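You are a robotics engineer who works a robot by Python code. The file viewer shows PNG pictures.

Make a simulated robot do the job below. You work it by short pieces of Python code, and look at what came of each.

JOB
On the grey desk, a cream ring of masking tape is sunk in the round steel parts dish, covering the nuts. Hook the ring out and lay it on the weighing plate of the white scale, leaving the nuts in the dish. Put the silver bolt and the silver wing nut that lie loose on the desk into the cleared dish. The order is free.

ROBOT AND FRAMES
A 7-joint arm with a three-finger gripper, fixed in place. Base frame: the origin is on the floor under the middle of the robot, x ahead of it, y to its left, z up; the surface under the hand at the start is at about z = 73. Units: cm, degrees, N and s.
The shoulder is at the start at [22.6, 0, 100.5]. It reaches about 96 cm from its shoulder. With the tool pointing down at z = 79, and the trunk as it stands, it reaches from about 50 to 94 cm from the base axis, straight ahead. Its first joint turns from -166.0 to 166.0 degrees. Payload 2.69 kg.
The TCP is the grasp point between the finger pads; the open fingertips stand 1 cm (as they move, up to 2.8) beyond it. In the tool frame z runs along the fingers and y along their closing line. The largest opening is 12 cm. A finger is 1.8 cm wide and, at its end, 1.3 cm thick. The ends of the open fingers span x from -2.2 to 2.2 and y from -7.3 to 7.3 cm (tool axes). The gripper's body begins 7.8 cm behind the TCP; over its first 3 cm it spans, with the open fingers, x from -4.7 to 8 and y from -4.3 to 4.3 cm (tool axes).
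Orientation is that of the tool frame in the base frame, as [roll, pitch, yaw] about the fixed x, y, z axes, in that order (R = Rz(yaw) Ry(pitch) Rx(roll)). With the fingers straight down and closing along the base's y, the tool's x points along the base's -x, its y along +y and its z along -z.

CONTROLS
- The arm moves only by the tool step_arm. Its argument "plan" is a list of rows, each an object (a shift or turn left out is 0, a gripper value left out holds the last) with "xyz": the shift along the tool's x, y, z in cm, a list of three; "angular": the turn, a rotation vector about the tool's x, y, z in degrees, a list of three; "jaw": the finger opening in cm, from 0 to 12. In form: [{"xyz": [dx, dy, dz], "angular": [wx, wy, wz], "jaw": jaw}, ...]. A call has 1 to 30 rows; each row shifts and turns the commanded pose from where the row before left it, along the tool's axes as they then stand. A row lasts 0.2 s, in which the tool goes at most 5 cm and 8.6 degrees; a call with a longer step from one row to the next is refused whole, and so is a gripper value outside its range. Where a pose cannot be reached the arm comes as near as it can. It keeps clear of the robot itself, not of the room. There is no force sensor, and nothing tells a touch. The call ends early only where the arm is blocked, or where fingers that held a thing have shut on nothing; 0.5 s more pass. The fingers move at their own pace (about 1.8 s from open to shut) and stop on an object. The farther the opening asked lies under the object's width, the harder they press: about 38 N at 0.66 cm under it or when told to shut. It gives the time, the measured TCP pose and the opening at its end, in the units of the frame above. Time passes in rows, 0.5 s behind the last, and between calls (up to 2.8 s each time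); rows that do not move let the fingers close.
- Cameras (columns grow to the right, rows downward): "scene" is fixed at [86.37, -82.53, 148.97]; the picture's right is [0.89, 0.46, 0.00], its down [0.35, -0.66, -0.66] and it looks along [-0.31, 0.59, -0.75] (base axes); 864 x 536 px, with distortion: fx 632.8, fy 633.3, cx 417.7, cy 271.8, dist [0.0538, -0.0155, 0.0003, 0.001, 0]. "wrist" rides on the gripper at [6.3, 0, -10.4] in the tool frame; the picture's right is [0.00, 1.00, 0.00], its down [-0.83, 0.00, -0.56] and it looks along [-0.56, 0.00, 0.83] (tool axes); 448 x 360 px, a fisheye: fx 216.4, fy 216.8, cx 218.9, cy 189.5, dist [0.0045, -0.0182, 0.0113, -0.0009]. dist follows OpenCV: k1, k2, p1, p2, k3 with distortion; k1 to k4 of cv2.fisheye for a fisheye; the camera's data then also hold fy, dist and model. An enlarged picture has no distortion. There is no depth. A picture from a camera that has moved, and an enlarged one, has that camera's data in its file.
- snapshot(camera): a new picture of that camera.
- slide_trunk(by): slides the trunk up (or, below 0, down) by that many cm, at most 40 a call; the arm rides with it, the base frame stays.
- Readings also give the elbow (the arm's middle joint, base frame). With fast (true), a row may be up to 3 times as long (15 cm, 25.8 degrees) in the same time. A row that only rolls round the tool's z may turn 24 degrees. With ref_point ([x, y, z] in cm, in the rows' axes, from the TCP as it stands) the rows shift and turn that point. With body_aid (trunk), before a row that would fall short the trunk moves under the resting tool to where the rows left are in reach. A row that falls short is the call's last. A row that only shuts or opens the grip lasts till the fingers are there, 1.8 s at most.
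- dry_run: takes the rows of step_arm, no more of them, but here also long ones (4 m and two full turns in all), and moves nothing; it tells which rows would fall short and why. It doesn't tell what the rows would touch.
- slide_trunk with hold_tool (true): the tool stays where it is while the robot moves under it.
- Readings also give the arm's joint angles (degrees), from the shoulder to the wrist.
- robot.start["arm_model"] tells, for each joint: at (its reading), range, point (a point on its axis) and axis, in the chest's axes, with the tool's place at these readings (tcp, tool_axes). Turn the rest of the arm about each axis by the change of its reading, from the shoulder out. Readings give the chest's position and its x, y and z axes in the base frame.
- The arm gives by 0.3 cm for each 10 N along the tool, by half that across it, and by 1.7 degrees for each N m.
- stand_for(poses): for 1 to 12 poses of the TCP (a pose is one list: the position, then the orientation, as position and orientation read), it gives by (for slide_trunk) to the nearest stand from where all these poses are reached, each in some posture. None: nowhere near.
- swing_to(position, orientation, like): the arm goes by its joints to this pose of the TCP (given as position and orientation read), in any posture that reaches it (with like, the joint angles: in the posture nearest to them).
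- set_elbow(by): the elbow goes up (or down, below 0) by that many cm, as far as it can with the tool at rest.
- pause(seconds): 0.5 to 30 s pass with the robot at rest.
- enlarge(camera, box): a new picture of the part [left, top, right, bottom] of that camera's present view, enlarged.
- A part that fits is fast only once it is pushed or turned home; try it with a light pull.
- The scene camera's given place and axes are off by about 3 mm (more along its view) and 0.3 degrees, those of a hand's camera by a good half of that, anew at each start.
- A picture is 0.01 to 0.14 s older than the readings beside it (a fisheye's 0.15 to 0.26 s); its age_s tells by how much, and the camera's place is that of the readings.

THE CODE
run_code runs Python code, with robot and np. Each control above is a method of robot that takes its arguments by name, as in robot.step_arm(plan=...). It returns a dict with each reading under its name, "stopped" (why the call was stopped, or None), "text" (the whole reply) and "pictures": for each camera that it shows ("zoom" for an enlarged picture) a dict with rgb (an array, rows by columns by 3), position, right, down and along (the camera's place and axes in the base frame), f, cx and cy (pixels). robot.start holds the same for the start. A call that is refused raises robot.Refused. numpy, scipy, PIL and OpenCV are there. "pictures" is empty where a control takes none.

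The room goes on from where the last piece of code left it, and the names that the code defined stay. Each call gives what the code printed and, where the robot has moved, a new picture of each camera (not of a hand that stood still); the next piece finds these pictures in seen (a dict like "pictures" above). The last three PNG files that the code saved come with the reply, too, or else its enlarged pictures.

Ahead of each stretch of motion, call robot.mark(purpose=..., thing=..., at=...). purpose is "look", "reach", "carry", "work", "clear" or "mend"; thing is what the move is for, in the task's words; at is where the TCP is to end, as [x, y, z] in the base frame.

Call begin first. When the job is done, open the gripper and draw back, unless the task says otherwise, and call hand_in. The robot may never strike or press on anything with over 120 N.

Request:
begin()

```text
The code runs in /workdir/runs/start0.
clock: 0.0
position: [65.84, -20.37, 108.15]
orientation: [179.9, 0.0, -179.9]
gripper_width: 11.98
joint angles: [72.8, 111.5, -64.0, 87.2, 112.4, -115.2, 24.4]
elbow: [35.36, -30.58, 115.24]
trunk travel left (down, up): [-58.2, 3.1]
chest position: [12.53, -0.04, 100.55]
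chest axes: [[1.0, 0.0, 0.0], [0.0, 1.0, 0.0], [0.0, 0.0, 1.0]]
at 0 s; pictures: scene, wrist
```

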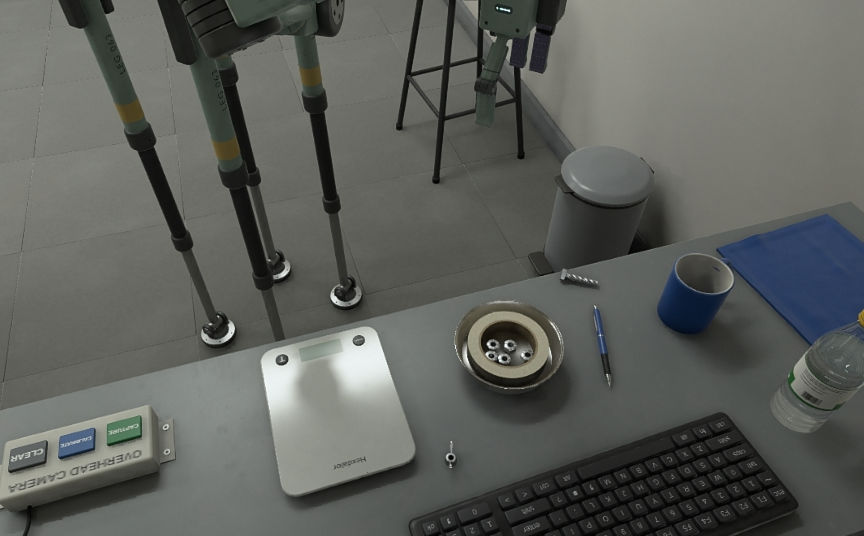

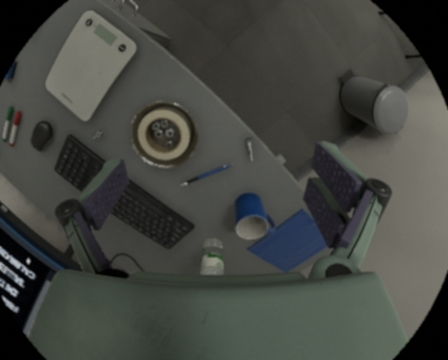

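```python
import numpy as np, cv2
from PIL import Image
S=robot.start
for k,v in S.items():
    if k!='pictures': print(k, v)
for c,p in S['pictures'].items():
    print(c,{k:(v if k!='rgb' else v.shape) for k,v in p.items()})
z1=robot.enlarge(camera='scene',box=[440,290,580,400])
z2=robot.enlarge(camera='scene',box=[530,245,630,310])
z3=robot.enlarge(camera='scene',box=[400,420,500,485])
for z in (z1,z2,z3):
    print(z['text']); print({k:(v if k!='rgb' else v.shape) for k,v in z['pictures']['zoom'].items()})
```

```text
stopped None
text clock: 0.0
position: [65.84, -20.37, 108.15]
orientation: [179.9, 0.0, -179.9]
gripper_width: 11.98
joint angles: [72.8, 111.5, -64.0, 87.2, 112.4, -115.2, 24.4]
elbow: [35.36, -30.58, 115.24]
trunk travel left (down, up): [-58.2, 3.1]
chest position: [12.53, -0.04, 100.55]
chest axes: [[1.0, 0.0, 0.0], [0.0, 1.0, 0.0], [0.0, 0.0, 1.0]]
clock 0.0
position [65.84, -20.37, 108.15]
orientation [179.9, 0.0, -179.9]
gripper_width 11.98
joint angles [72.8, 111.5, -64.0, 87.2, 112.4, -115.2, 24.4]
elbow [35.36, -30.58, 115.24]
trunk travel left (down, up) [-58.2, 3.1]
chest position [12.53, -0.04, 100.55]
chest axes [[1.0, 0.0, 0.0], [0.0, 1.0, 0.0], [0.0, 0.0, 1.0]]
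arm_model {'at': [72.83, 111.49, -64.04, 87.2, 112.44, -115.16, 24.42], 'range': [[-164.0, 164.0], [-66.0, 124.0], [-147.0, 147.0], [2.0, 147.0], [-164.0, 164.0], [-115.0, 115.0], [-172.0, 172.0]], 'point': [[10.0, 0.0, 10.0], [10.0, 0.0, 0.0], [12.97, -9.6, 3.96], [22.75, -30.53, 14.63], [33.07, -29.42, 20.74], [53.25, -20.24, 31.14], [53.25, -20.25, 24.14]], 'axis': [[0.0, 0.0, -1.0], [-0.9554, -0.2952, 0.0], [0.2746, -0.889, 0.3664], [-0.5155, 0.1855, 0.8366], [0.8241, 0.3747, 0.4248], [0.4136, -0.9104, 0.0005], [-0.0002, -0.0007, -1.0]], 'slides': [False, False, False, False, False, False, False], 'tcp': [53.24, -20.26, 7.6], 'tool_axes': [[-1.0, -0.0002, 0.0002], [-0.0002, 1.0, -0.0007], [-0.0002, -0.0007, -1.0]]}
scene {'position': array([ 86.37, -82.53, 148.97]), 'right': array([0.8857, 0.4642, 0.    ]), 'down': array([ 0.3474, -0.6629, -0.6633]), 'along': array([-0.3079,  0.5875, -0.7484]), 'f': 632.8, 'cx': 417.7, 'cy': 271.8, 'fy': 633.3, 'dist': array([ 0.0538, -0.0155,  0.0003,  0.001 ,  0.    ]), 'model': 'radial', 'age_s': 0.033, 'rgb': (536, 864, 3)}
wrist {'position': array([ 59.5 , -20.31, 118.6 ]), 'right': array([-0.0043,  1.    ,  0.0016]), 'down': array([0.8317, 0.0026, 0.5551]), 'along': array([ 0.5551,  0.0037, -0.8318]), 'f': 216.4, 'cx': 218.9, 'cy': 189.5, 'fy': 216.8, 'dist': array([ 0.0045, -0.0182,  0.0113, -0.0009]), 'model': 'fisheye', 'age_s': 0.25, 'rgb': (360, 448, 3)}
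4.90 times; it has an f, cx and cy of its own
{'position': array([ 86.37, -82.53, 148.97]), 'right': array([0.8857, 0.4642, 0.    ]), 'down': array([ 0.3474, -0.6629, -0.6633]), 'along': array([-0.3079,  0.5875, -0.7484]), 'f': 3102.6, 'cx': -18.8, 'cy': -89.0, 'age_s': 0.033, 'rgb': (538, 864, 3)}
8.29 times; it has an f, cx and cy of its own
{'position': array([ 86.37, -82.53, 148.97]), 'right': array([0.8857, 0.4642, 0.    ]), 'down': array([ 0.3474, -0.6629, -0.6633]), 'along': array([-0.3079,  0.5875, -0.7484]), 'f': 5248.4, 'cx': -907.1, 'cy': 221.4, 'age_s': 0.033, 'rgb': (538, 864, 3)}
8.36 times; it has an f, cx and cy of its own
{'position': array([ 86.37, -82.53, 148.97]), 'right': array([0.8857, 0.4642, 0.    ]), 'down': array([ 0.3474, -0.6629, -0.6633]), 'along': array([-0.3079,  0.5875, -0.7484]), 'f': 5288.1, 'cx': 163.7, 'cy': -1232.2, 'age_s': 0.033, 'rgb': (538, 864, 3)}
at 0 s; pictures: 002_zoom.png, 003_zoom.png, 004_zoom.png
```

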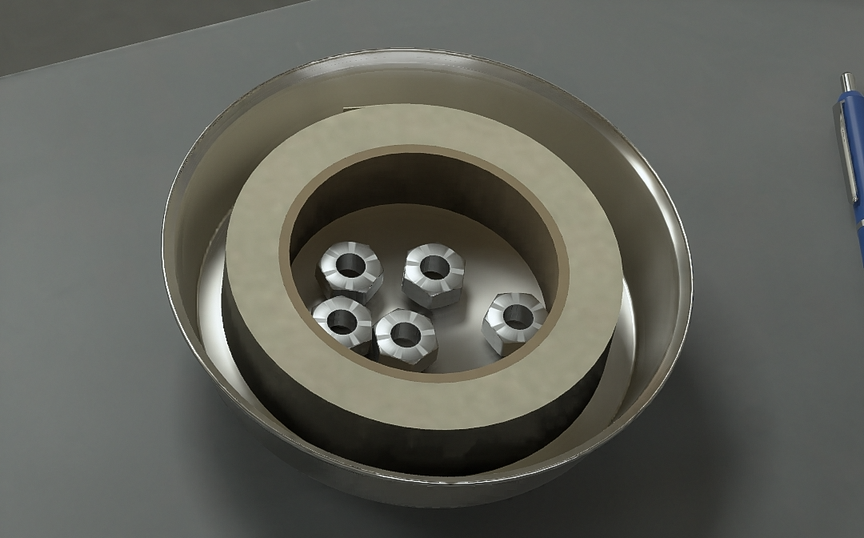

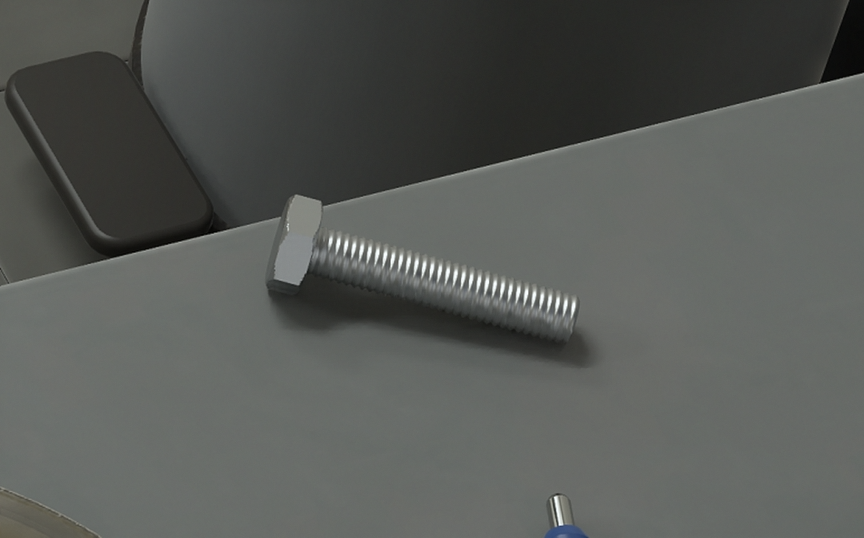

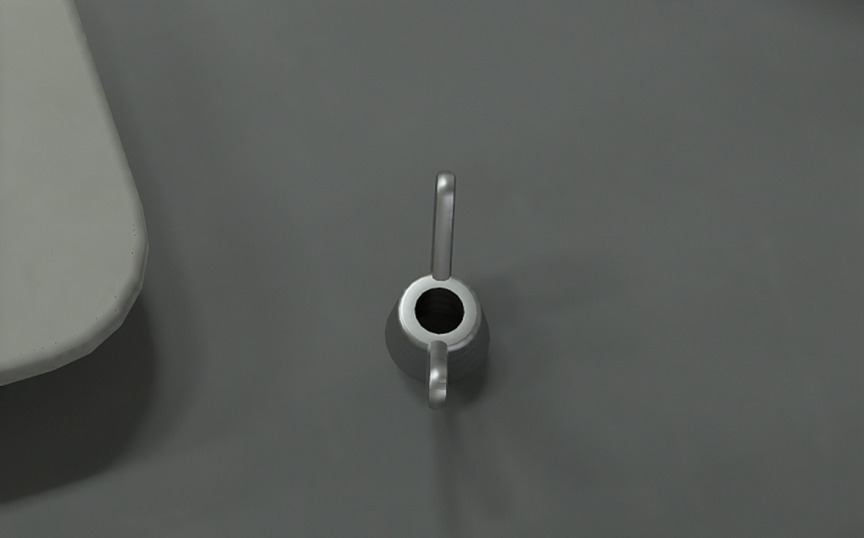

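```python
w1=robot.enlarge(camera='wrist',box=[120,90,210,175])
z4=robot.enlarge(camera='scene',box=[440,0,600,140])
z5=robot.enlarge(camera='scene',box=[240,310,440,510])
for z in (w1,z4,z5):
    print(z['text']); print({k:(v if k!='rgb' else v.shape) for k,v in z['pictures']['zoom'].items()})
import os; print(os.listdir('.'))
```

```text
4.20 times; it has an f, cx and cy of its own
{'position': array([ 59.5 , -20.31, 118.6 ]), 'right': array([-0.0043,  1.    ,  0.0016]), 'down': array([0.8317, 0.0026, 0.5551]), 'along': array([ 0.5551,  0.0037, -0.8318]), 'f': 908.1, 'cx': 485.0, 'cy': 497.8, 'age_s': 0.25, 'rgb': (448, 448, 3)}
3.89 times; it has an f, cx and cy of its own
{'position': array([ 86.37, -82.53, 148.97]), 'right': array([0.8857, 0.4642, 0.    ]), 'down': array([ 0.3474, -0.6629, -0.6633]), 'along': array([-0.3079,  0.5875, -0.7484]), 'f': 2459.9, 'cx': 37.4, 'cy': 1046.1, 'age_s': 0.033, 'rgb': (538, 864, 3)}
2.71 times; it has an f, cx and cy of its own
{'position': array([ 86.37, -82.53, 148.97]), 'right': array([0.8857, 0.4642, 0.    ]), 'down': array([ 0.3474, -0.6629, -0.6633]), 'along': array([-0.3079,  0.5875, -0.7484]), 'f': 1716.6, 'cx': 641.9, 'cy': -103.3, 'age_s': 0.033, 'rgb': (538, 864, 3)}
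['now.json', '.link', '.new', '.mark', '.shown', 'printed.txt', 'pics']
at 0 s; pictures: 005_zoom.png, 006_zoom.png, 007_zoom.png
```

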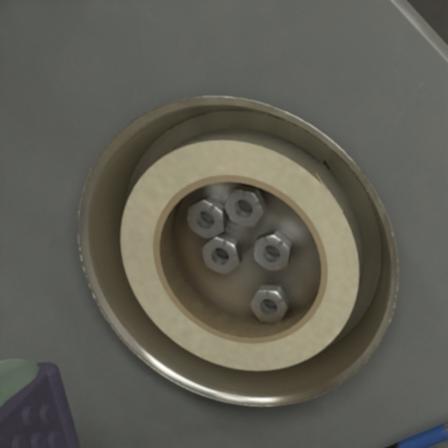

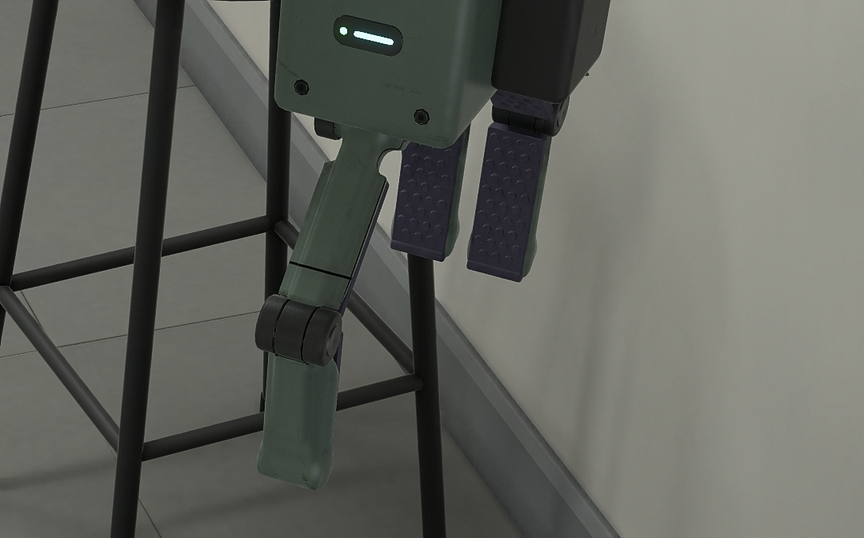

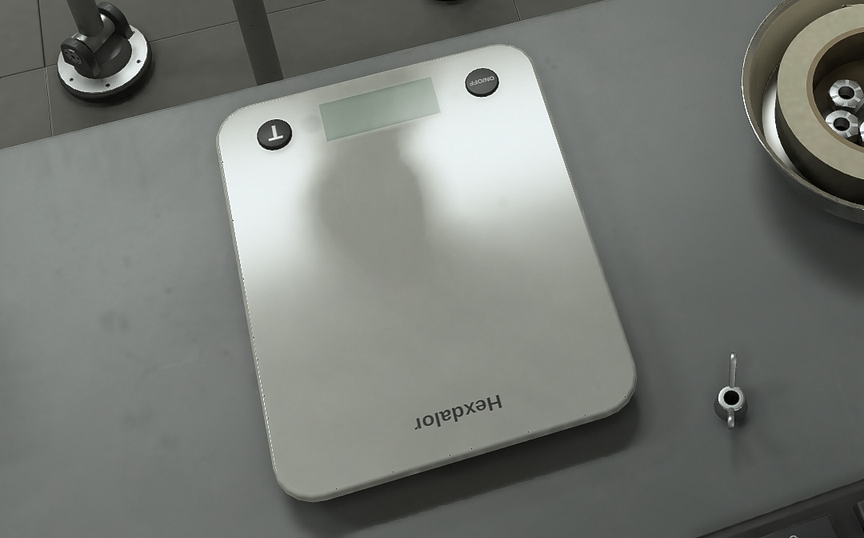

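```python
def Z(r): return r['pictures']['zoom']
def ray(p,u,v):
    if 'model' in p:
        K=np.array([[p['f'],0,p['cx']],[0,p['fy'],p['cy']],[0,0,1]])
        pt=np.array([[[u,v]]],float)
        if p['model']=='fisheye': x,y=cv2.fisheye.undistortPoints(pt,K,np.array(p['dist']))[0,0]
        else: x,y=cv2.undistortPoints(pt,K,np.array(p['dist']))[0,0]
    else: x,y=(u-p['cx'])/p['f'],(v-p['cy'])/p['f']
    d=x*np.array(p['right'])+y*np.array(p['down'])+np.array(p['along'])
    return np.array(p['position'],float),d/np.linalg.norm(d)
def onz(p,u,v,z):
    o,d=ray(p,u,v); return o+d*(z-o[2])/d[2]
def proj(p,P):
    P=np.atleast_2d(P)-np.array(p['position'])
    c=np.stack([P@p['right'],P@p['down'],P@p['along']],1)
    if 'model' in p:
        K=np.array([[p['f'],0,p['cx']],[0,p['fy'],p['cy']],[0,0,1]])
        if p['model']=='fisheye': return cv2.fisheye.projectPoints(c[None],np.zeros(3),np.zeros(3),K,np.array(p['dist']))[0][0]
        return cv2.projectPoints(c,np.zeros(3),np.zeros(3),K,np.array(p['dist']))[0][:,0]
    return np.stack([p['cx']+p['f']*c[:,0]/c[:,2],p['cy']+p['f']*c[:,1]/c[:,2]],1)
def tri(*obs):
    A=np.zeros((3,3));b=np.zeros(3);rs=[]
    for p,u,v in obs:
        o,d=ray(p,u,v);M=np.eye(3)-np.outer(d,d);A+=M;b+=M@o;rs.append((o,M))
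    X=np.linalg.solve(A,b)
    return X,[round(float(np.linalg.norm(M@(X-o))),2) for o,M in rs]
np.set_printoptions(precision=2,suppress=True)
sn=[(350,265),(434,267),(518,316),(405,334),(342,321)]
wn=[(244,206),(272,251),(269,305),(221,255),(206,217)]
for a,b in zip(sn,wn): print(tri((Z(z1),*a),(Z(w1),*b)))
w2=robot.enlarge(camera='wrist',box=[215,115,285,185])
w3=robot.enlarge(camera='wrist',box=[70,105,125,160])
w4=robot.enlarge(camera='wrist',box=[40,5,145,125])
```

```text
(array([ 71.85, -31.65,  75.1 ]), [0.1, 0.1])
(array([ 74.02, -30.59,  75.11]), [0.09, 0.09])
(array([ 76.78, -31.08,  75.15]), [0.09, 0.09])
(array([ 74.19, -33.12,  75.13]), [0.12, 0.12])
(array([ 72.39, -33.54,  75.08]), [0.08, 0.08])
at 0 s; pictures: 008_zoom.png, 009_zoom.png, 010_zoom.png
```

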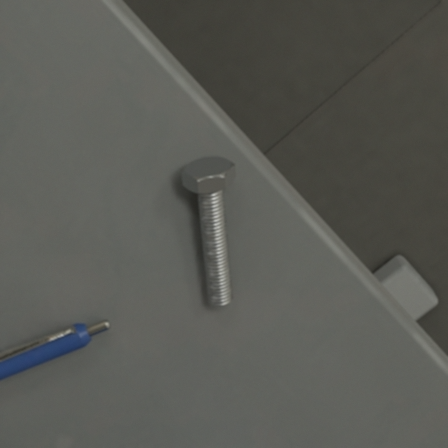

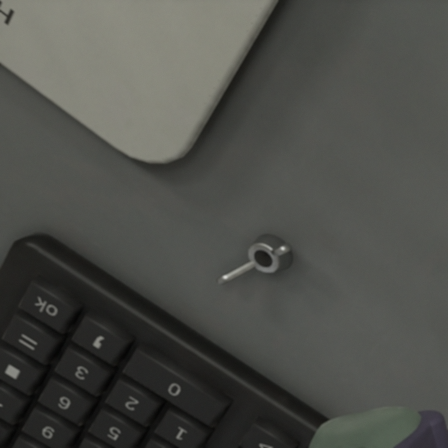

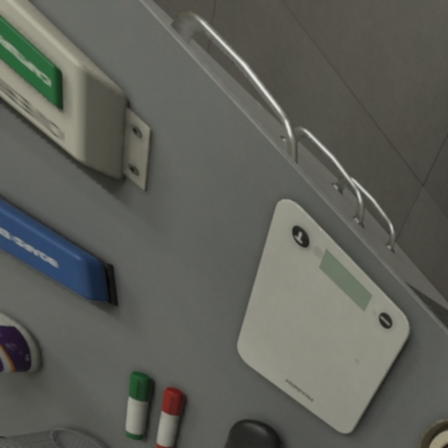

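```python
from scipy.optimize import least_squares
def circ(c,r,n=360):
    t=np.linspace(0,2*np.pi,n,endpoint=False)
    return np.stack([c[0]+r*np.cos(t),c[1]+r*np.sin(t),np.full(n,c[2])],1)
def fitc(obs,x0):
    def f(x):
        r=[]
        for p,pts in obs:
            for u,v in pts:
                r.append(np.linalg.norm(onz(p,u,v,x[2])[:2]-x[:2])-x[3])
        return r
    s=least_squares(f,x0); return s.x,np.std(s.fun)
def refine(p,x,hw=5,sel=None):
    g=cv2.GaussianBlur(p['rgb'].astype(np.float32),(0,0),0.8)
    P=proj(p,circ(x[:3],x[3],72));Q=proj(p,circ(x[:3],x[3]+.1,72))
    T=np.roll(P,-1,0)-np.roll(P,1,0);N=np.stack([T[:,1],-T[:,0]],1);N/=np.linalg.norm(N,axis=1)[:,None]
    out=[]
    from scipy.ndimage import map_coordinates
    s=np.arange(-hw,hw+.01,.25)
    for a,n in zip(P,N):
        pts=a+s[:,None]*n
        v=np.stack([map_coordinates(g[...,k],[pts[:,1],pts[:,0]],order=1) for k in range(3)],1)
        d=np.linalg.norm(np.gradient(v,axis=0),axis=1);i=d.argmax()
        if 0<i<len(s)-1: out.append(pts[i])
    return out
outer=fitc([(Z(z1),[(226,250),(420,104),(622,275),(440,429),(300,375),(560,395),(280,147)]),(Z(w1),[(121,240),(220,140),(359,270),(260,369)])],[74,-31,77,5])
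inner=fitc([(Z(z1),[(290,250),(415,152),(559,270),(435,373)]),(Z(w1),[(160,245),(228,181),(321,270),(253,338)])],[74,-31,77,3.5])
rim=fitc([(Z(z1),[(162,240),(405,47),(693,280),(440,483)]),(Z(w1),[(79,230),(210,96),(399,270),(265,406)])],[74,-31,77,7])
print(outer,inner,rim)
res={}
for n,x in (('outer',outer[0]),('inner',inner[0]),('rim',rim[0])):
    for it in range(2):
        x,sd=fitc([(Z(z1),refine(Z(z1),x,4)),(Z(w1),refine(Z(w1),x,3))],x)
    res[n]=x;print(n,x,sd)
def draw(p,curves,name,scale=1):
    im=cv2.resize(np.ascontiguousarray(p['rgb']),None,fx=scale,fy=scale,interpolation=cv2.INTER_CUBIC)
    for P,col in curves:
        for u,v in proj(p,P): cv2.circle(im,(int(round((u+.5)*scale-.5)),int(round((v+.5)*scale-.5))),1,col,-1)
    Image.fromarray(im).save(name)
cs=[(circ(x[:3],x[3],90),(255,0,0)) for x in res.values()]
draw(Z(z1),cs,'a.png',1.5);draw(Z(w1),cs,'b.png',2)
print('bolt tip',tri((Z(z2),574,319),(Z(w2),220,301)))
print('wing hole',tri((Z(z3),439,311),(Z(w3),263,258)))
print('T',tri((Z(z5),274,133),(Z(w4),300,236)),'on',tri((Z(z5),482,81),(Z(w4),385,320)))
print('pen',tri((Z(z2),556,497),(Z(w2),107,325)))
```

```text
(array([ 73.97, -31.7 ,  76.88,   5.54]), np.float64(0.08224710897415949)) (array([ 74.  , -31.71,  76.89,   3.77]), np.float64(0.08961110550762542)) (array([ 74.02, -31.65,  77.14,   7.42]), np.float64(0.10378988389647475))
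outer [ 74.03 -31.71  76.91   5.54] 0.06646438894500376
inner [ 74.07 -31.7   76.89   3.76] 0.05322539385323094
rim [ 74.05 -31.66  77.16   7.38] 0.06984241328976072
bolt tip (array([ 81.32, -12.65,  73.75]), [0.06, 0.06])
wing hole (array([ 73.65, -49.04,  73.66]), [0.12, 0.12])
T (array([ 46.83, -47.48,  74.8 ]), [0.18, 0.18]) on (array([ 54.59, -39.71,  74.83]), [0.16, 0.16])
pen (array([ 82.33, -16.99,  73.79]), [0.08, 0.08])
at 0 s; pictures: a.png, b.png
```

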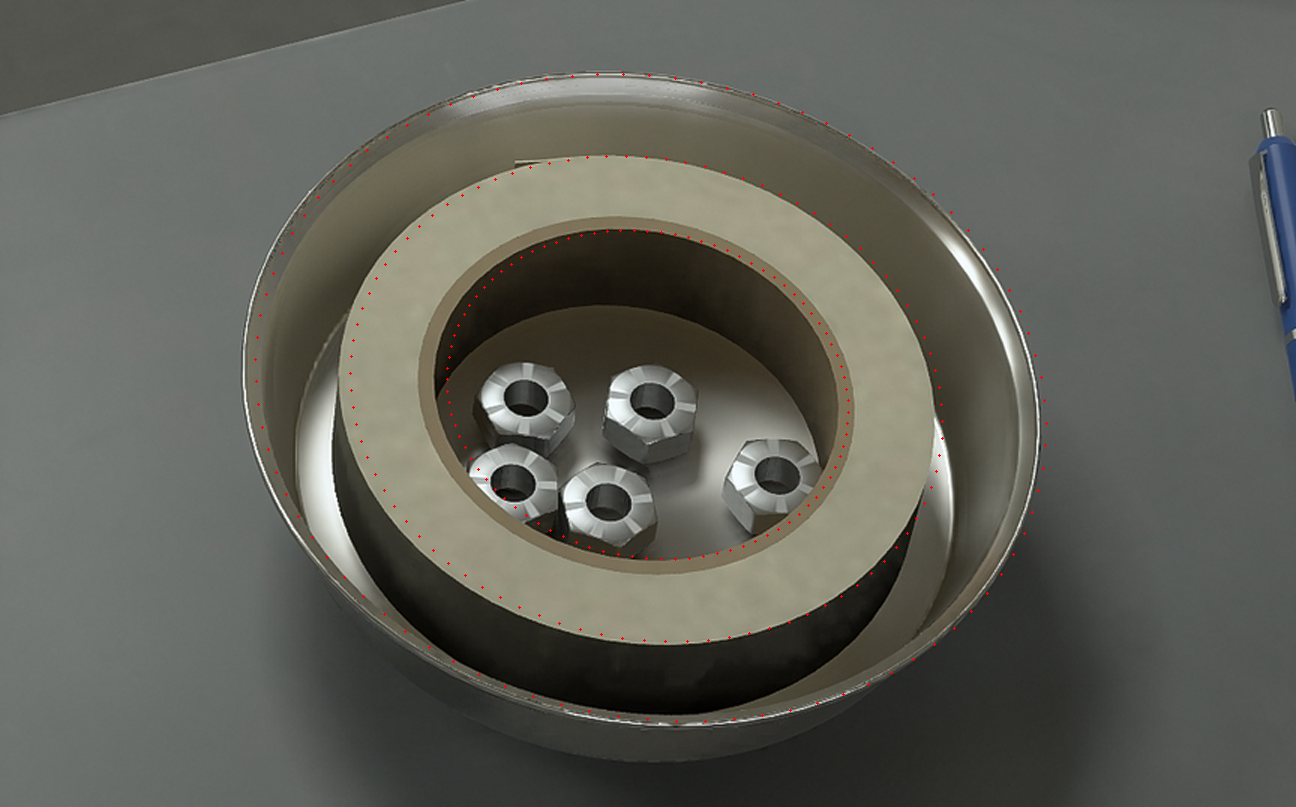

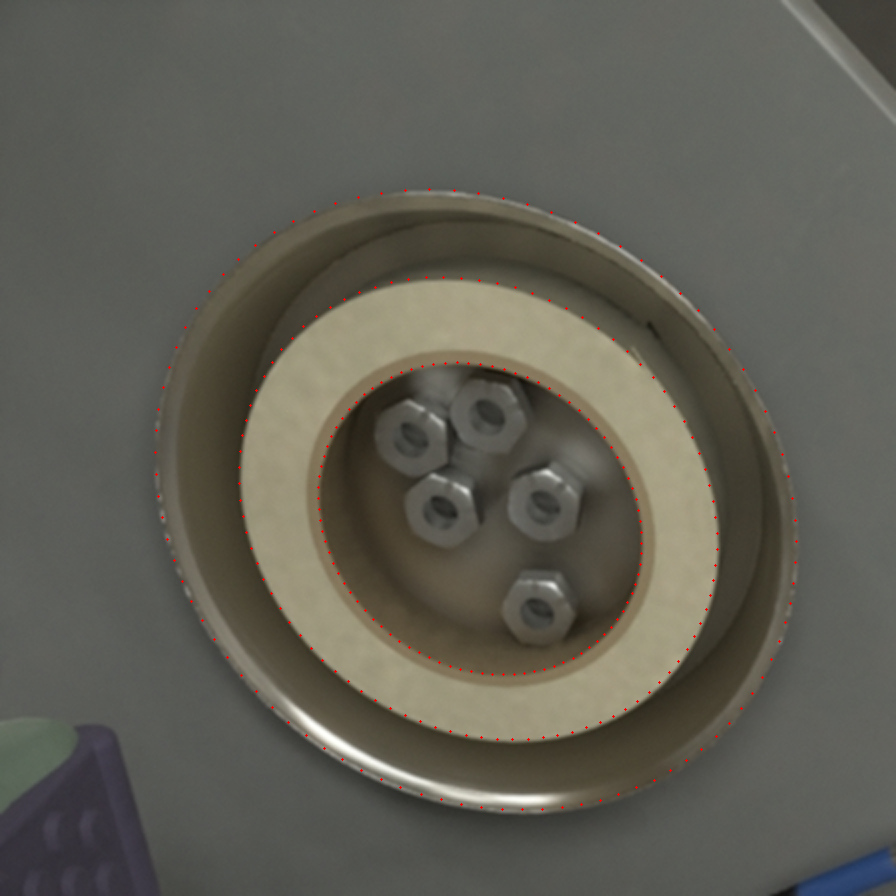

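```python
f1=robot.enlarge(camera='wrist',box=[40,145,160,285])
f2=robot.enlarge(camera='wrist',box=[280,130,410,285])
f3=robot.enlarge(camera='scene',box=[455,60,525,135])
print(Z(f1)['f'],Z(f2)['f'],Z(f3)['f'])
```

```text
483.2 416.4 4579.5
at 0 s; pictures: 011_zoom.png, 012_zoom.png, 013_zoom.png
```

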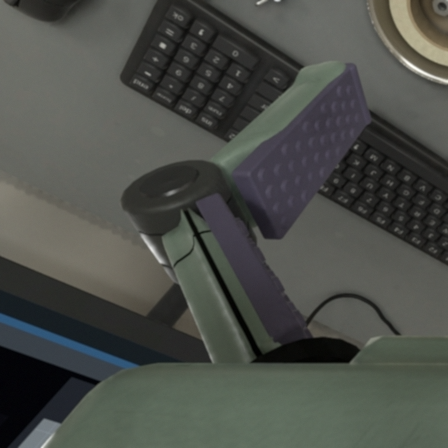

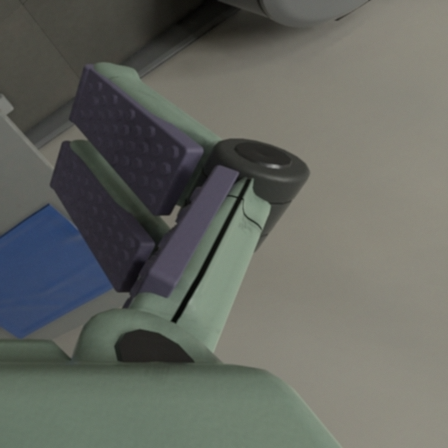

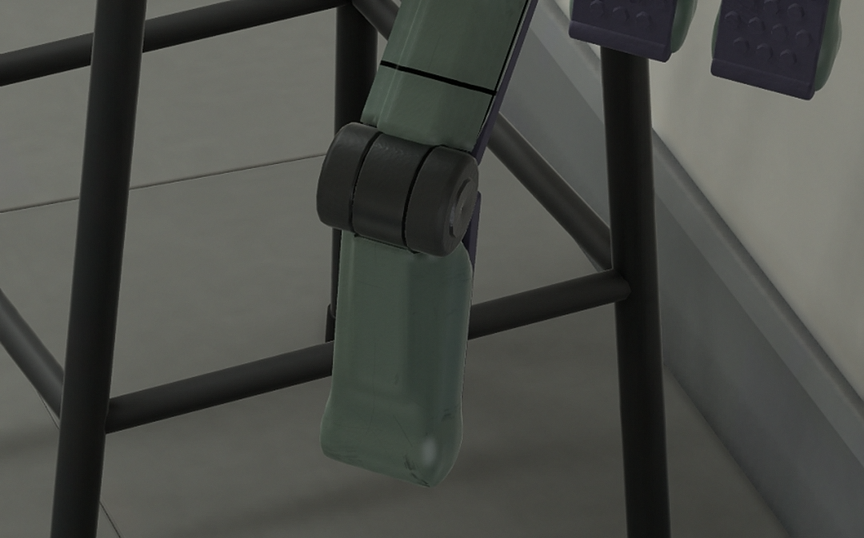

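```python
from scipy.spatial.transform import Rotation as Rot, Slerp
def Rof(o): return Rot.from_euler('xyz',o,degrees=True)
def totool(st,P): return Rof(st['orientation']).inv().apply(np.array(P)-st['position'])
def ontoolx(st,p,u,v,x,ax=0):
    o,d=ray(p,u,v);o=totool(st,o);d=Rof(st['orientation']).inv().apply(d);return o+d*(x-o[ax])/d[ax]
print('thumb knuckle',ontoolx(S,Z(f1),172,183,1.05),'base',ontoolx(S,Z(f1),305,362,1.1))
print('f knuckle',ontoolx(S,Z(f2),262,156,2.35),'base',ontoolx(S,Z(f2),155,352,2.5))
print('thumb tip',ontoolx(S,Z(f1),354,65,-6,1),ontoolx(S,Z(f1),371,120,-6,1),'pad top',ontoolx(S,Z(f1),247,172,-6,1),ontoolx(S,Z(f1),281,237,-6,1))
print('f tip',ontoolx(S,Z(f2),86,66,6,1),ontoolx(S,Z(f2),69,118,6,1),ontoolx(S,Z(f2),63,142,6,1),ontoolx(S,Z(f2),50,186,6,1))
# scale
zs=74.7
cor=[onz(Z(z5),*q,zs) for q in [(212,97),(522,36),(645,405),(283,503)]]
print(np.array(cor),np.mean(cor,0),[np.linalg.norm(cor[i]-cor[i-1]) for i in range(4)])
print('disp',[onz(Z(z5),*q,zs) for q in [(327,141),(440,115)]])
# dish floor
print('floor',fitc([(Z(z1),[(198,300),(205,255),(225,215),(636,330),(630,290),(612,408)]),(Z(w1),[(235,110),(170,126),(140,155),(310,147),(370,225),(381,270),(360,315)])],[74,-31.7,74.4,6.3]))
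print('ring bottom inner',least_squares(lambda z:[np.linalg.norm(onz(Z(z1),u,v,z[0])[:2]-[73.92,-31.76])-3.78 for u,v in [(405,204),(340,220),(480,222)]],[74.4]).x)
print('bolt head',tri((Z(z2),297,246),(Z(w2),208,175)),'neck',tri((Z(z2),315,254),(Z(w2),210,187)))
print('wings',tri((Z(z3),446,180),(Z(w3),286,249)),tri((Z(z3),437,385),(Z(w3),223,279)))

def Ryaw(a): return Rof([180,0,180+a])
def rows_from(st,poses,jaws=None):
    p=np.array(st['position'],float);R=Rof(st['orientation']);rows=[]
    for i,(q,Q) in enumerate(poses):
        r={'xyz':[float(x) for x in R.inv().apply(np.array(q)-p)],'angular':[float(x) for x in (R.inv()*Q).as_rotvec(degrees=True)]}
        if jaws is not None and jaws[i] is not None: r['jaw']=float(jaws[i])
        rows.append(r);p=np.array(q,float);R=Q
    return rows
def path(st,ctrl,Rend,n,jaw=None,jaw_at=0,rot=(0,1)):
    # Bezier curve from the present pose, eased in and out
    from math import comb
    C=np.array([st['position']]+[list(c) for c in ctrl],float);m=len(C)-1
    t=np.linspace(0,1,600);B=sum(comb(m,k)*((t**k*(1-t)**(m-k))[:,None])*C[k] for k in range(m+1))
    L=np.r_[0,np.cumsum(np.linalg.norm(np.diff(B,axis=0),axis=1))]
    u=np.arange(1,n+1)/n;s=u*u*(3-2*u)
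    sl=Slerp([0,1],Rot.concatenate([Rof(st['orientation']),Rend]))
    w=np.clip((u-rot[0])/(rot[1]-rot[0]),0,1);w=w*w*(3-2*w)
    poses=[(np.array([np.interp(a*L[-1],L,B[:,k]) for k in range(3)]),sl(b)) for a,b in zip(s,w)]
    return rows_from(st,poses,[jaw if i==jaw_at else None for i in range(n)])
def mx(rows): return max(np.linalg.norm(r.get('xyz',[0])) for r in rows),max(np.linalg.norm(r.get('angular',[0])) for r in rows)
test=[([74,-32,84],Ryaw(-10)),([74,-32,78],Ryaw(-10)),([74,-32,86],Ryaw(-10)),([57,-50,86],Ryaw(-30)),([57,-50,78.3],Ryaw(-30)),([57,-50,85],Ryaw(-30)),([73.6,-49,83],Ryaw(-63)),([73.6,-49,75.8],Ryaw(-63)),([73.6,-49,84],Ryaw(-63)),([76,-35,84],Ryaw(-40)),([76,-35,77.5],Ryaw(-40)),([76,-35,84],Ryaw(-40)),([79,-13,84],Ryaw(0)),([79,-13,76],Ryaw(0)),([74,-28,84],Ryaw(0))]
print(robot.dry_run(plan=rows_from(S,test))['text'])
```

```text
thumb knuckle [ 1.05 -6.94 -4.03] base [ 1.1  -3.08 -7.29]
f knuckle [ 2.35  6.95 -4.17] base [ 2.5   2.84 -8.04]
thumb tip [ 0.74 -6.    1.29] [-1.03 -6.    1.36] pad top [ 0.9  -6.   -3.53] [-0.81 -6.   -3.47]
f tip [2.1 6.  1. ] [0.37 6.   1.12] [-0.46  6.    1.07] [-2.24  6.    1.09]
[[ 42.37 -47.1   74.7 ]
 [ 54.75 -36.12  74.7 ]
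 [ 70.38 -51.71  74.7 ]
 [ 58.38 -63.16  74.7 ]] [ 56.47 -49.52  74.7 ] [np.float64(22.667434418567506), np.float64(16.543764890729204), np.float64(22.077106107635842), np.float64(16.584740296460133)]
disp [array([ 49.28, -46.58,  74.7 ]), array([ 53.56, -42.52,  74.7 ])]
floor (array([ 73.97, -31.76,  75.01,   6.21]), np.float64(0.15126358117218483))
ring bottom inner [74.35]
bolt head (array([ 76.15, -13.59,  74.05]), [0.07, 0.07]) neck (array([ 76.56, -13.51,  73.99]), [0.14, 0.14])
wings (array([ 72.99, -47.45,  74.5 ]), [0.14, 0.14]) (array([ 74.28, -50.48,  74.5 ]), [0.12, 0.12])
every row is in reach
at 0 s; pictures: scene, wrist
```

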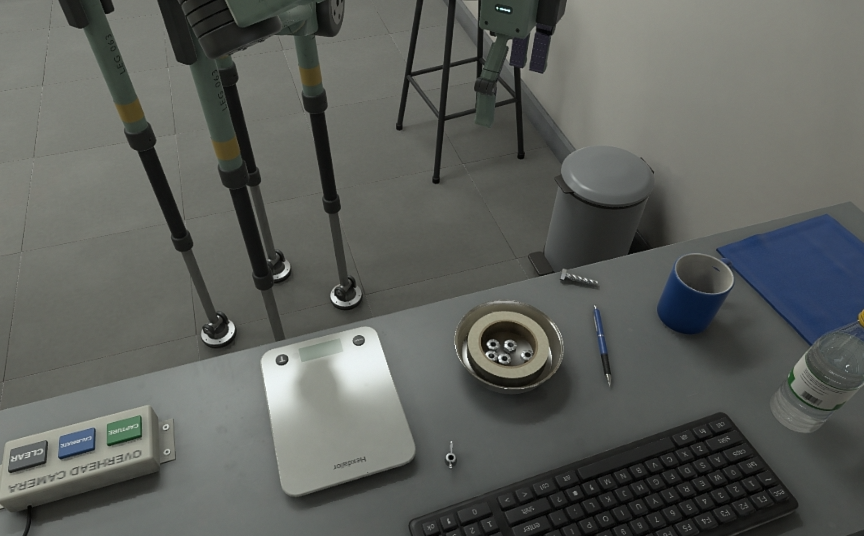

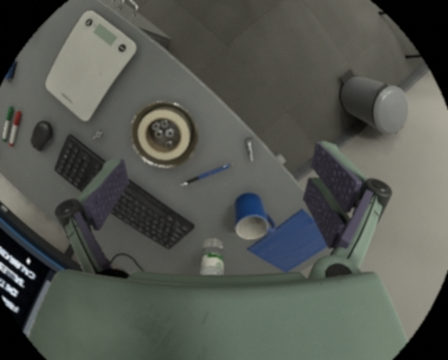

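```python
ringc=np.array([74.05,-31.7]);Rr=Ryaw(-15);ty=Rr.apply([0,1,0])
g=np.r_[ringc,0]-0.25*ty
robot.mark(purpose='reach',thing='cream ring of masking tape',at=[float(g[0]),float(g[1]),78.2])
rows=path(S,[g+[0,0,95],g+[0,0,82.0]],Rr,12,jaw=3.0);print(mx(rows))
st=robot.step_arm(plan=rows);print(st['text'])
h1s=robot.enlarge(camera='scene',box=[440,270,580,400])
h1w=robot.enlarge(camera='wrist',box=[119,70,319,250])
st1=st;h1f=robot.snapshot(camera='wrist')['pictures']['wrist']
```

```text
(np.float64(3.7876077809827584), np.float64(1.8700639175588258))
clock: 2.8
position: [73.8, -32.02, 81.94]
orientation: [-179.9, -0.3, 165.0]
gripper_width: 3.04
joint angles: [70.3, 93.9, -87.2, 76.8, 93.1, -93.9, 21.6]
elbow: [38.13, -32.48, 103.12]
joints allow a turn about the tool's z of: [150.0, -190.0]
trunk travel left (down, up): [-58.2, 3.1]
chest position: [12.53, -0.04, 100.55]
chest axes: [[1.0, 0.0, -0.0001], [0.0, 1.0, 0.0], [0.0001, 0.0, 1.0]]
at 3 s; pictures: scene, wrist, 017_zoom.png, 018_zoom.png
```

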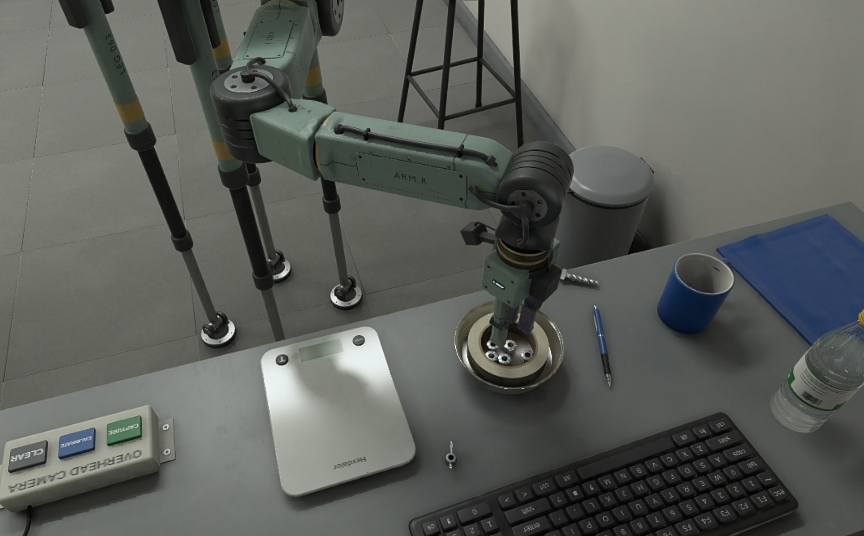

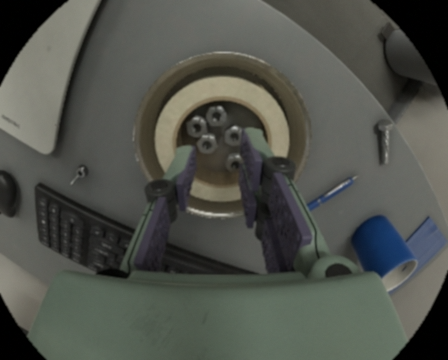

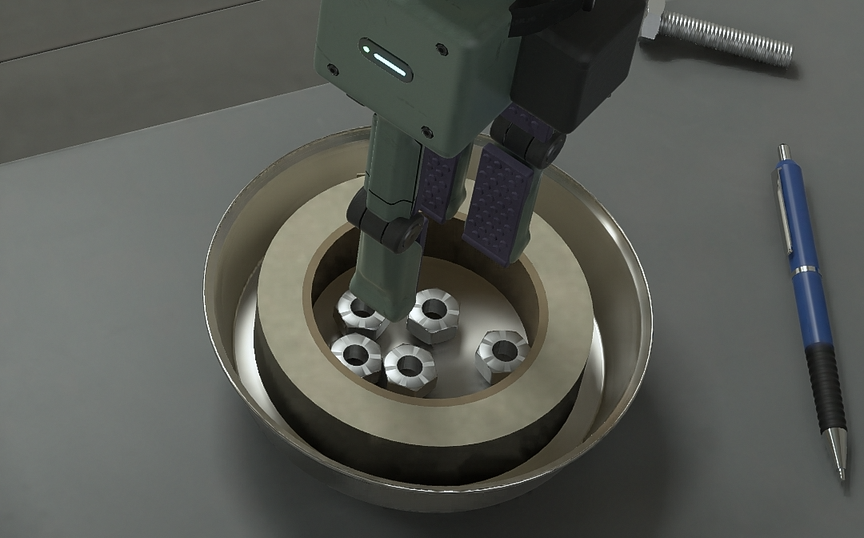

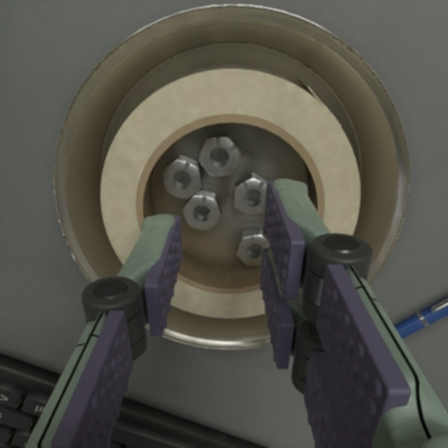

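```python
hn=[(219,156),(254,197),(256,249),(202,210),(182,177)]
for a,b,c in zip(sn,wn,hn): print(tri((Z(z1),*a),(Z(w1),*b),(Z(h1w),*c)),tri((Z(z1),*a),(Z(h1w),*c)))
print({k:v for k,v in Z(h1w).items() if k!='rgb'})
P=Z(h1w)
print('outer',fitc([(Z(z1),refine(Z(z1),[73.92,-31.76,76.9,5.54],4)),(P,[(101,200),(230,68),(361,200),(225,318),(140,106),(320,105)]*8)],res['outer']))
def tw(st,Pt): return Rof(st['orientation']).apply(Pt)+st['position']
def tips(g,e): return np.array([[x,g/2,e] for x in (-2.2,-.4,.4,2.2)]+[[x,-g/2,e] for x in (-.9,.9)]+[[x,g/2+1.3,e] for x in (-2.2,2.2)]+[[x,-g/2-1.3,e] for x in (-.9,.9)])
cs=[(circ(x[:3],x[3],90),(255,0,0)) for x in res.values()]+[(tw(st,tips(3.04,2.8)),(0,255,0))]
draw(Z(h1w),cs,'b.png',2);draw(Z(h1s),cs,'a.png',1.5)
h1b=robot.enlarge(camera='wrist',box=[355,110,415,170])
h1n=robot.enlarge(camera='wrist',box=[55,150,105,200])
Image.fromarray(np.hstack([Z(h1b)['rgb'],Z(h1n)['rgb']])).save('c.png')
```

```text
(array([ 71.89, -31.77,  75.22]), [0.11, 0.18, 0.18]) (array([ 71.88, -31.93,  75.47]), [0.05, 0.05])
(array([ 74.04, -30.71,  75.21]), [0.09, 0.18, 0.17]) (array([ 74.  , -30.88,  75.45]), [0.01, 0.01])
(array([ 76.75, -31.18,  75.16]), [0.05, 0.17, 0.17]) (array([ 76.68, -31.29,  75.29]), [0.07, 0.07])
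(array([ 74.16, -33.19,  75.17]), [0.08, 0.19, 0.13]) (array([ 74.09, -33.28,  75.26]), [0.02, 0.02])
(array([ 72.41, -33.61,  75.17]), [0.08, 0.14, 0.11]) (array([ 72.38, -33.71,  75.3 ]), [0.03, 0.03])
{'position': array([ 67.85, -30.57,  92.47]), 'right': array([ 0.26,  0.97, -0.  ]), 'down': array([ 0.81, -0.21,  0.55]), 'along': array([ 0.53, -0.14, -0.83]), 'f': 397.5, 'cx': 223.4, 'cy': 295.9, 'age_s': 0.246}
outer (array([ 73.98, -31.93,  77.04,   5.44]), np.float64(0.16870768565941197))
at 3 s; pictures: b.png, a.png, c.png
```

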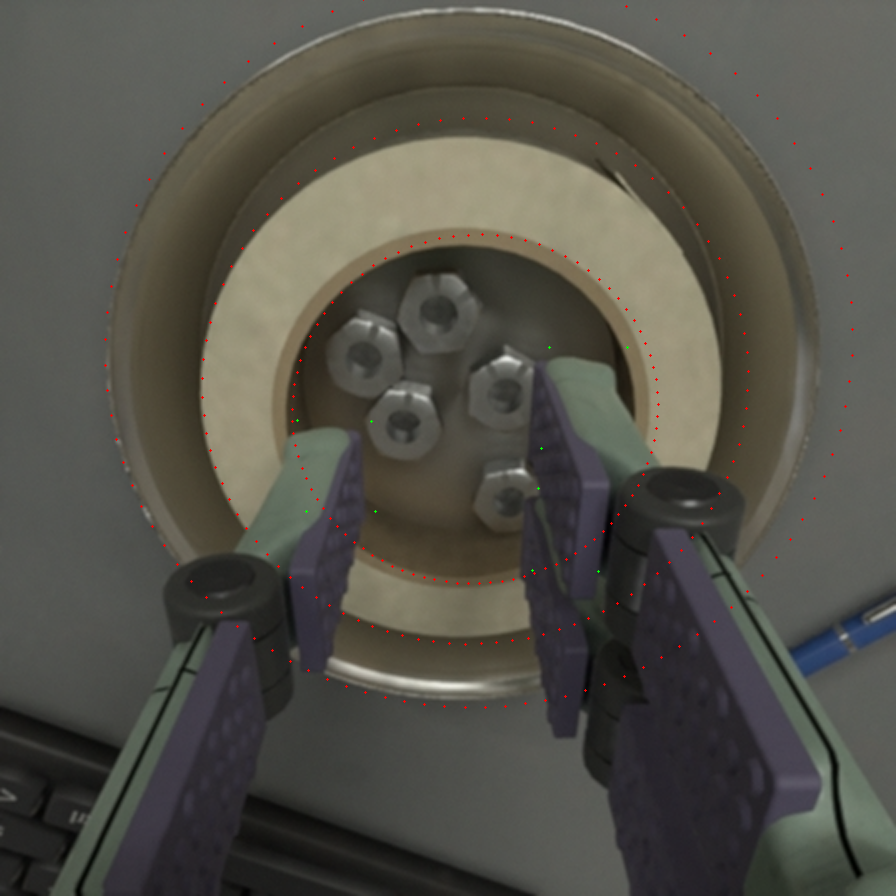

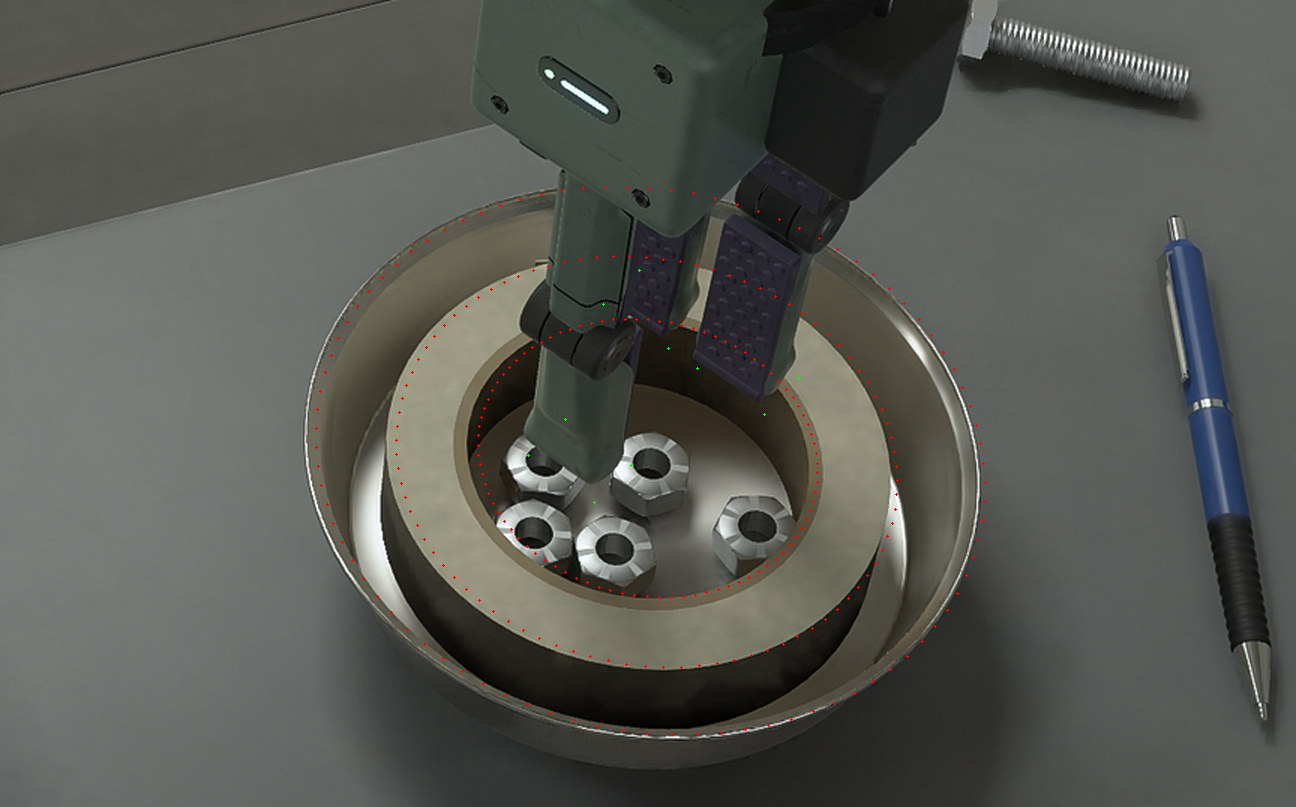

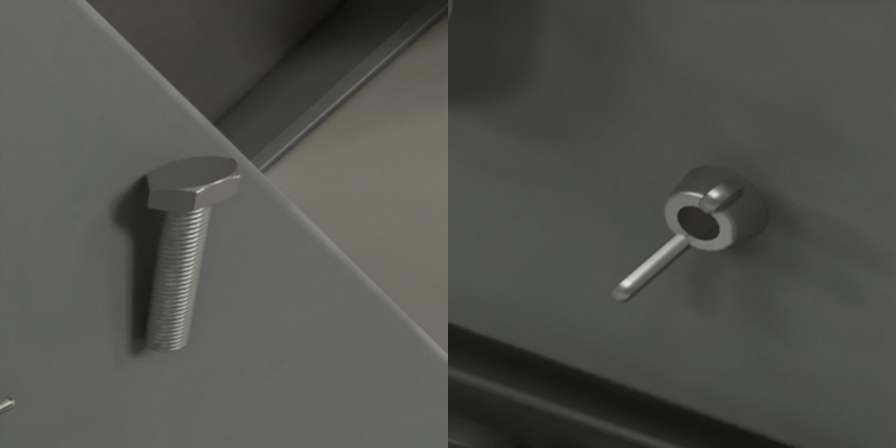

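```python
np.set_printoptions(precision=3,suppress=True)
def camtool(st,p):
    R=Rof(st['orientation']).inv();return totool(st,p['position']),R.apply(p['right']),R.apply(p['down']),R.apply(p['along'])
print(camtool(S,S['pictures']['wrist']))
print(st['pictures'].keys())
if 'wrist' in st['pictures']: print(camtool(st,st['pictures']['wrist']),st['pictures']['wrist']['position'])
print(camtool(st,Z(h1w)),Z(h1w)['position'])
print(camtool(st,Z(h1n)),Z(h1n)['position'])
print(camtool(st,seen['wrist']),seen['wrist']['position'])
r=robot.snapshot(camera='wrist');print(r.keys(),r['text'])
h1t=robot.enlarge(camera='wrist',box=[170,100,280,210])
h1u=robot.enlarge(camera='scene',box=[475,300,555,365])
Image.fromarray(cv2.resize(Z(h1t)['rgb'],None,fx=2,fy=2,interpolation=cv2.INTER_CUBIC)).save('a.png')
Image.fromarray(Z(h1u)['rgb']).save('b.png')
```

```text
(array([  6.34 ,   0.089, -10.45 ]), array([0.003, 1.   , 0.   ]), array([-0.832,  0.002, -0.555]), array([-0.555,  0.001,  0.832]))
dict_keys([])
(array([  6.178,  -0.158, -10.498]), array([0.003, 1.   , 0.002]), array([-0.831,  0.003, -0.556]), array([-0.556, -0.   ,  0.831])) [ 67.85 -30.57  92.47]
(array([  6.178,  -0.158, -10.498]), array([0.003, 1.   , 0.002]), array([-0.831,  0.003, -0.556]), array([-0.556, -0.   ,  0.831])) [ 67.85 -30.57  92.47]
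(array([  6.178,  -0.158, -10.498]), array([0.003, 1.   , 0.002]), array([-0.831,  0.003, -0.556]), array([-0.556, -0.   ,  0.831])) [ 67.85 -30.57  92.47]
dict_keys(['stopped', 'text', 'taken', 'pictures']) taken
at 3 s; pictures: a.png, b.png
```

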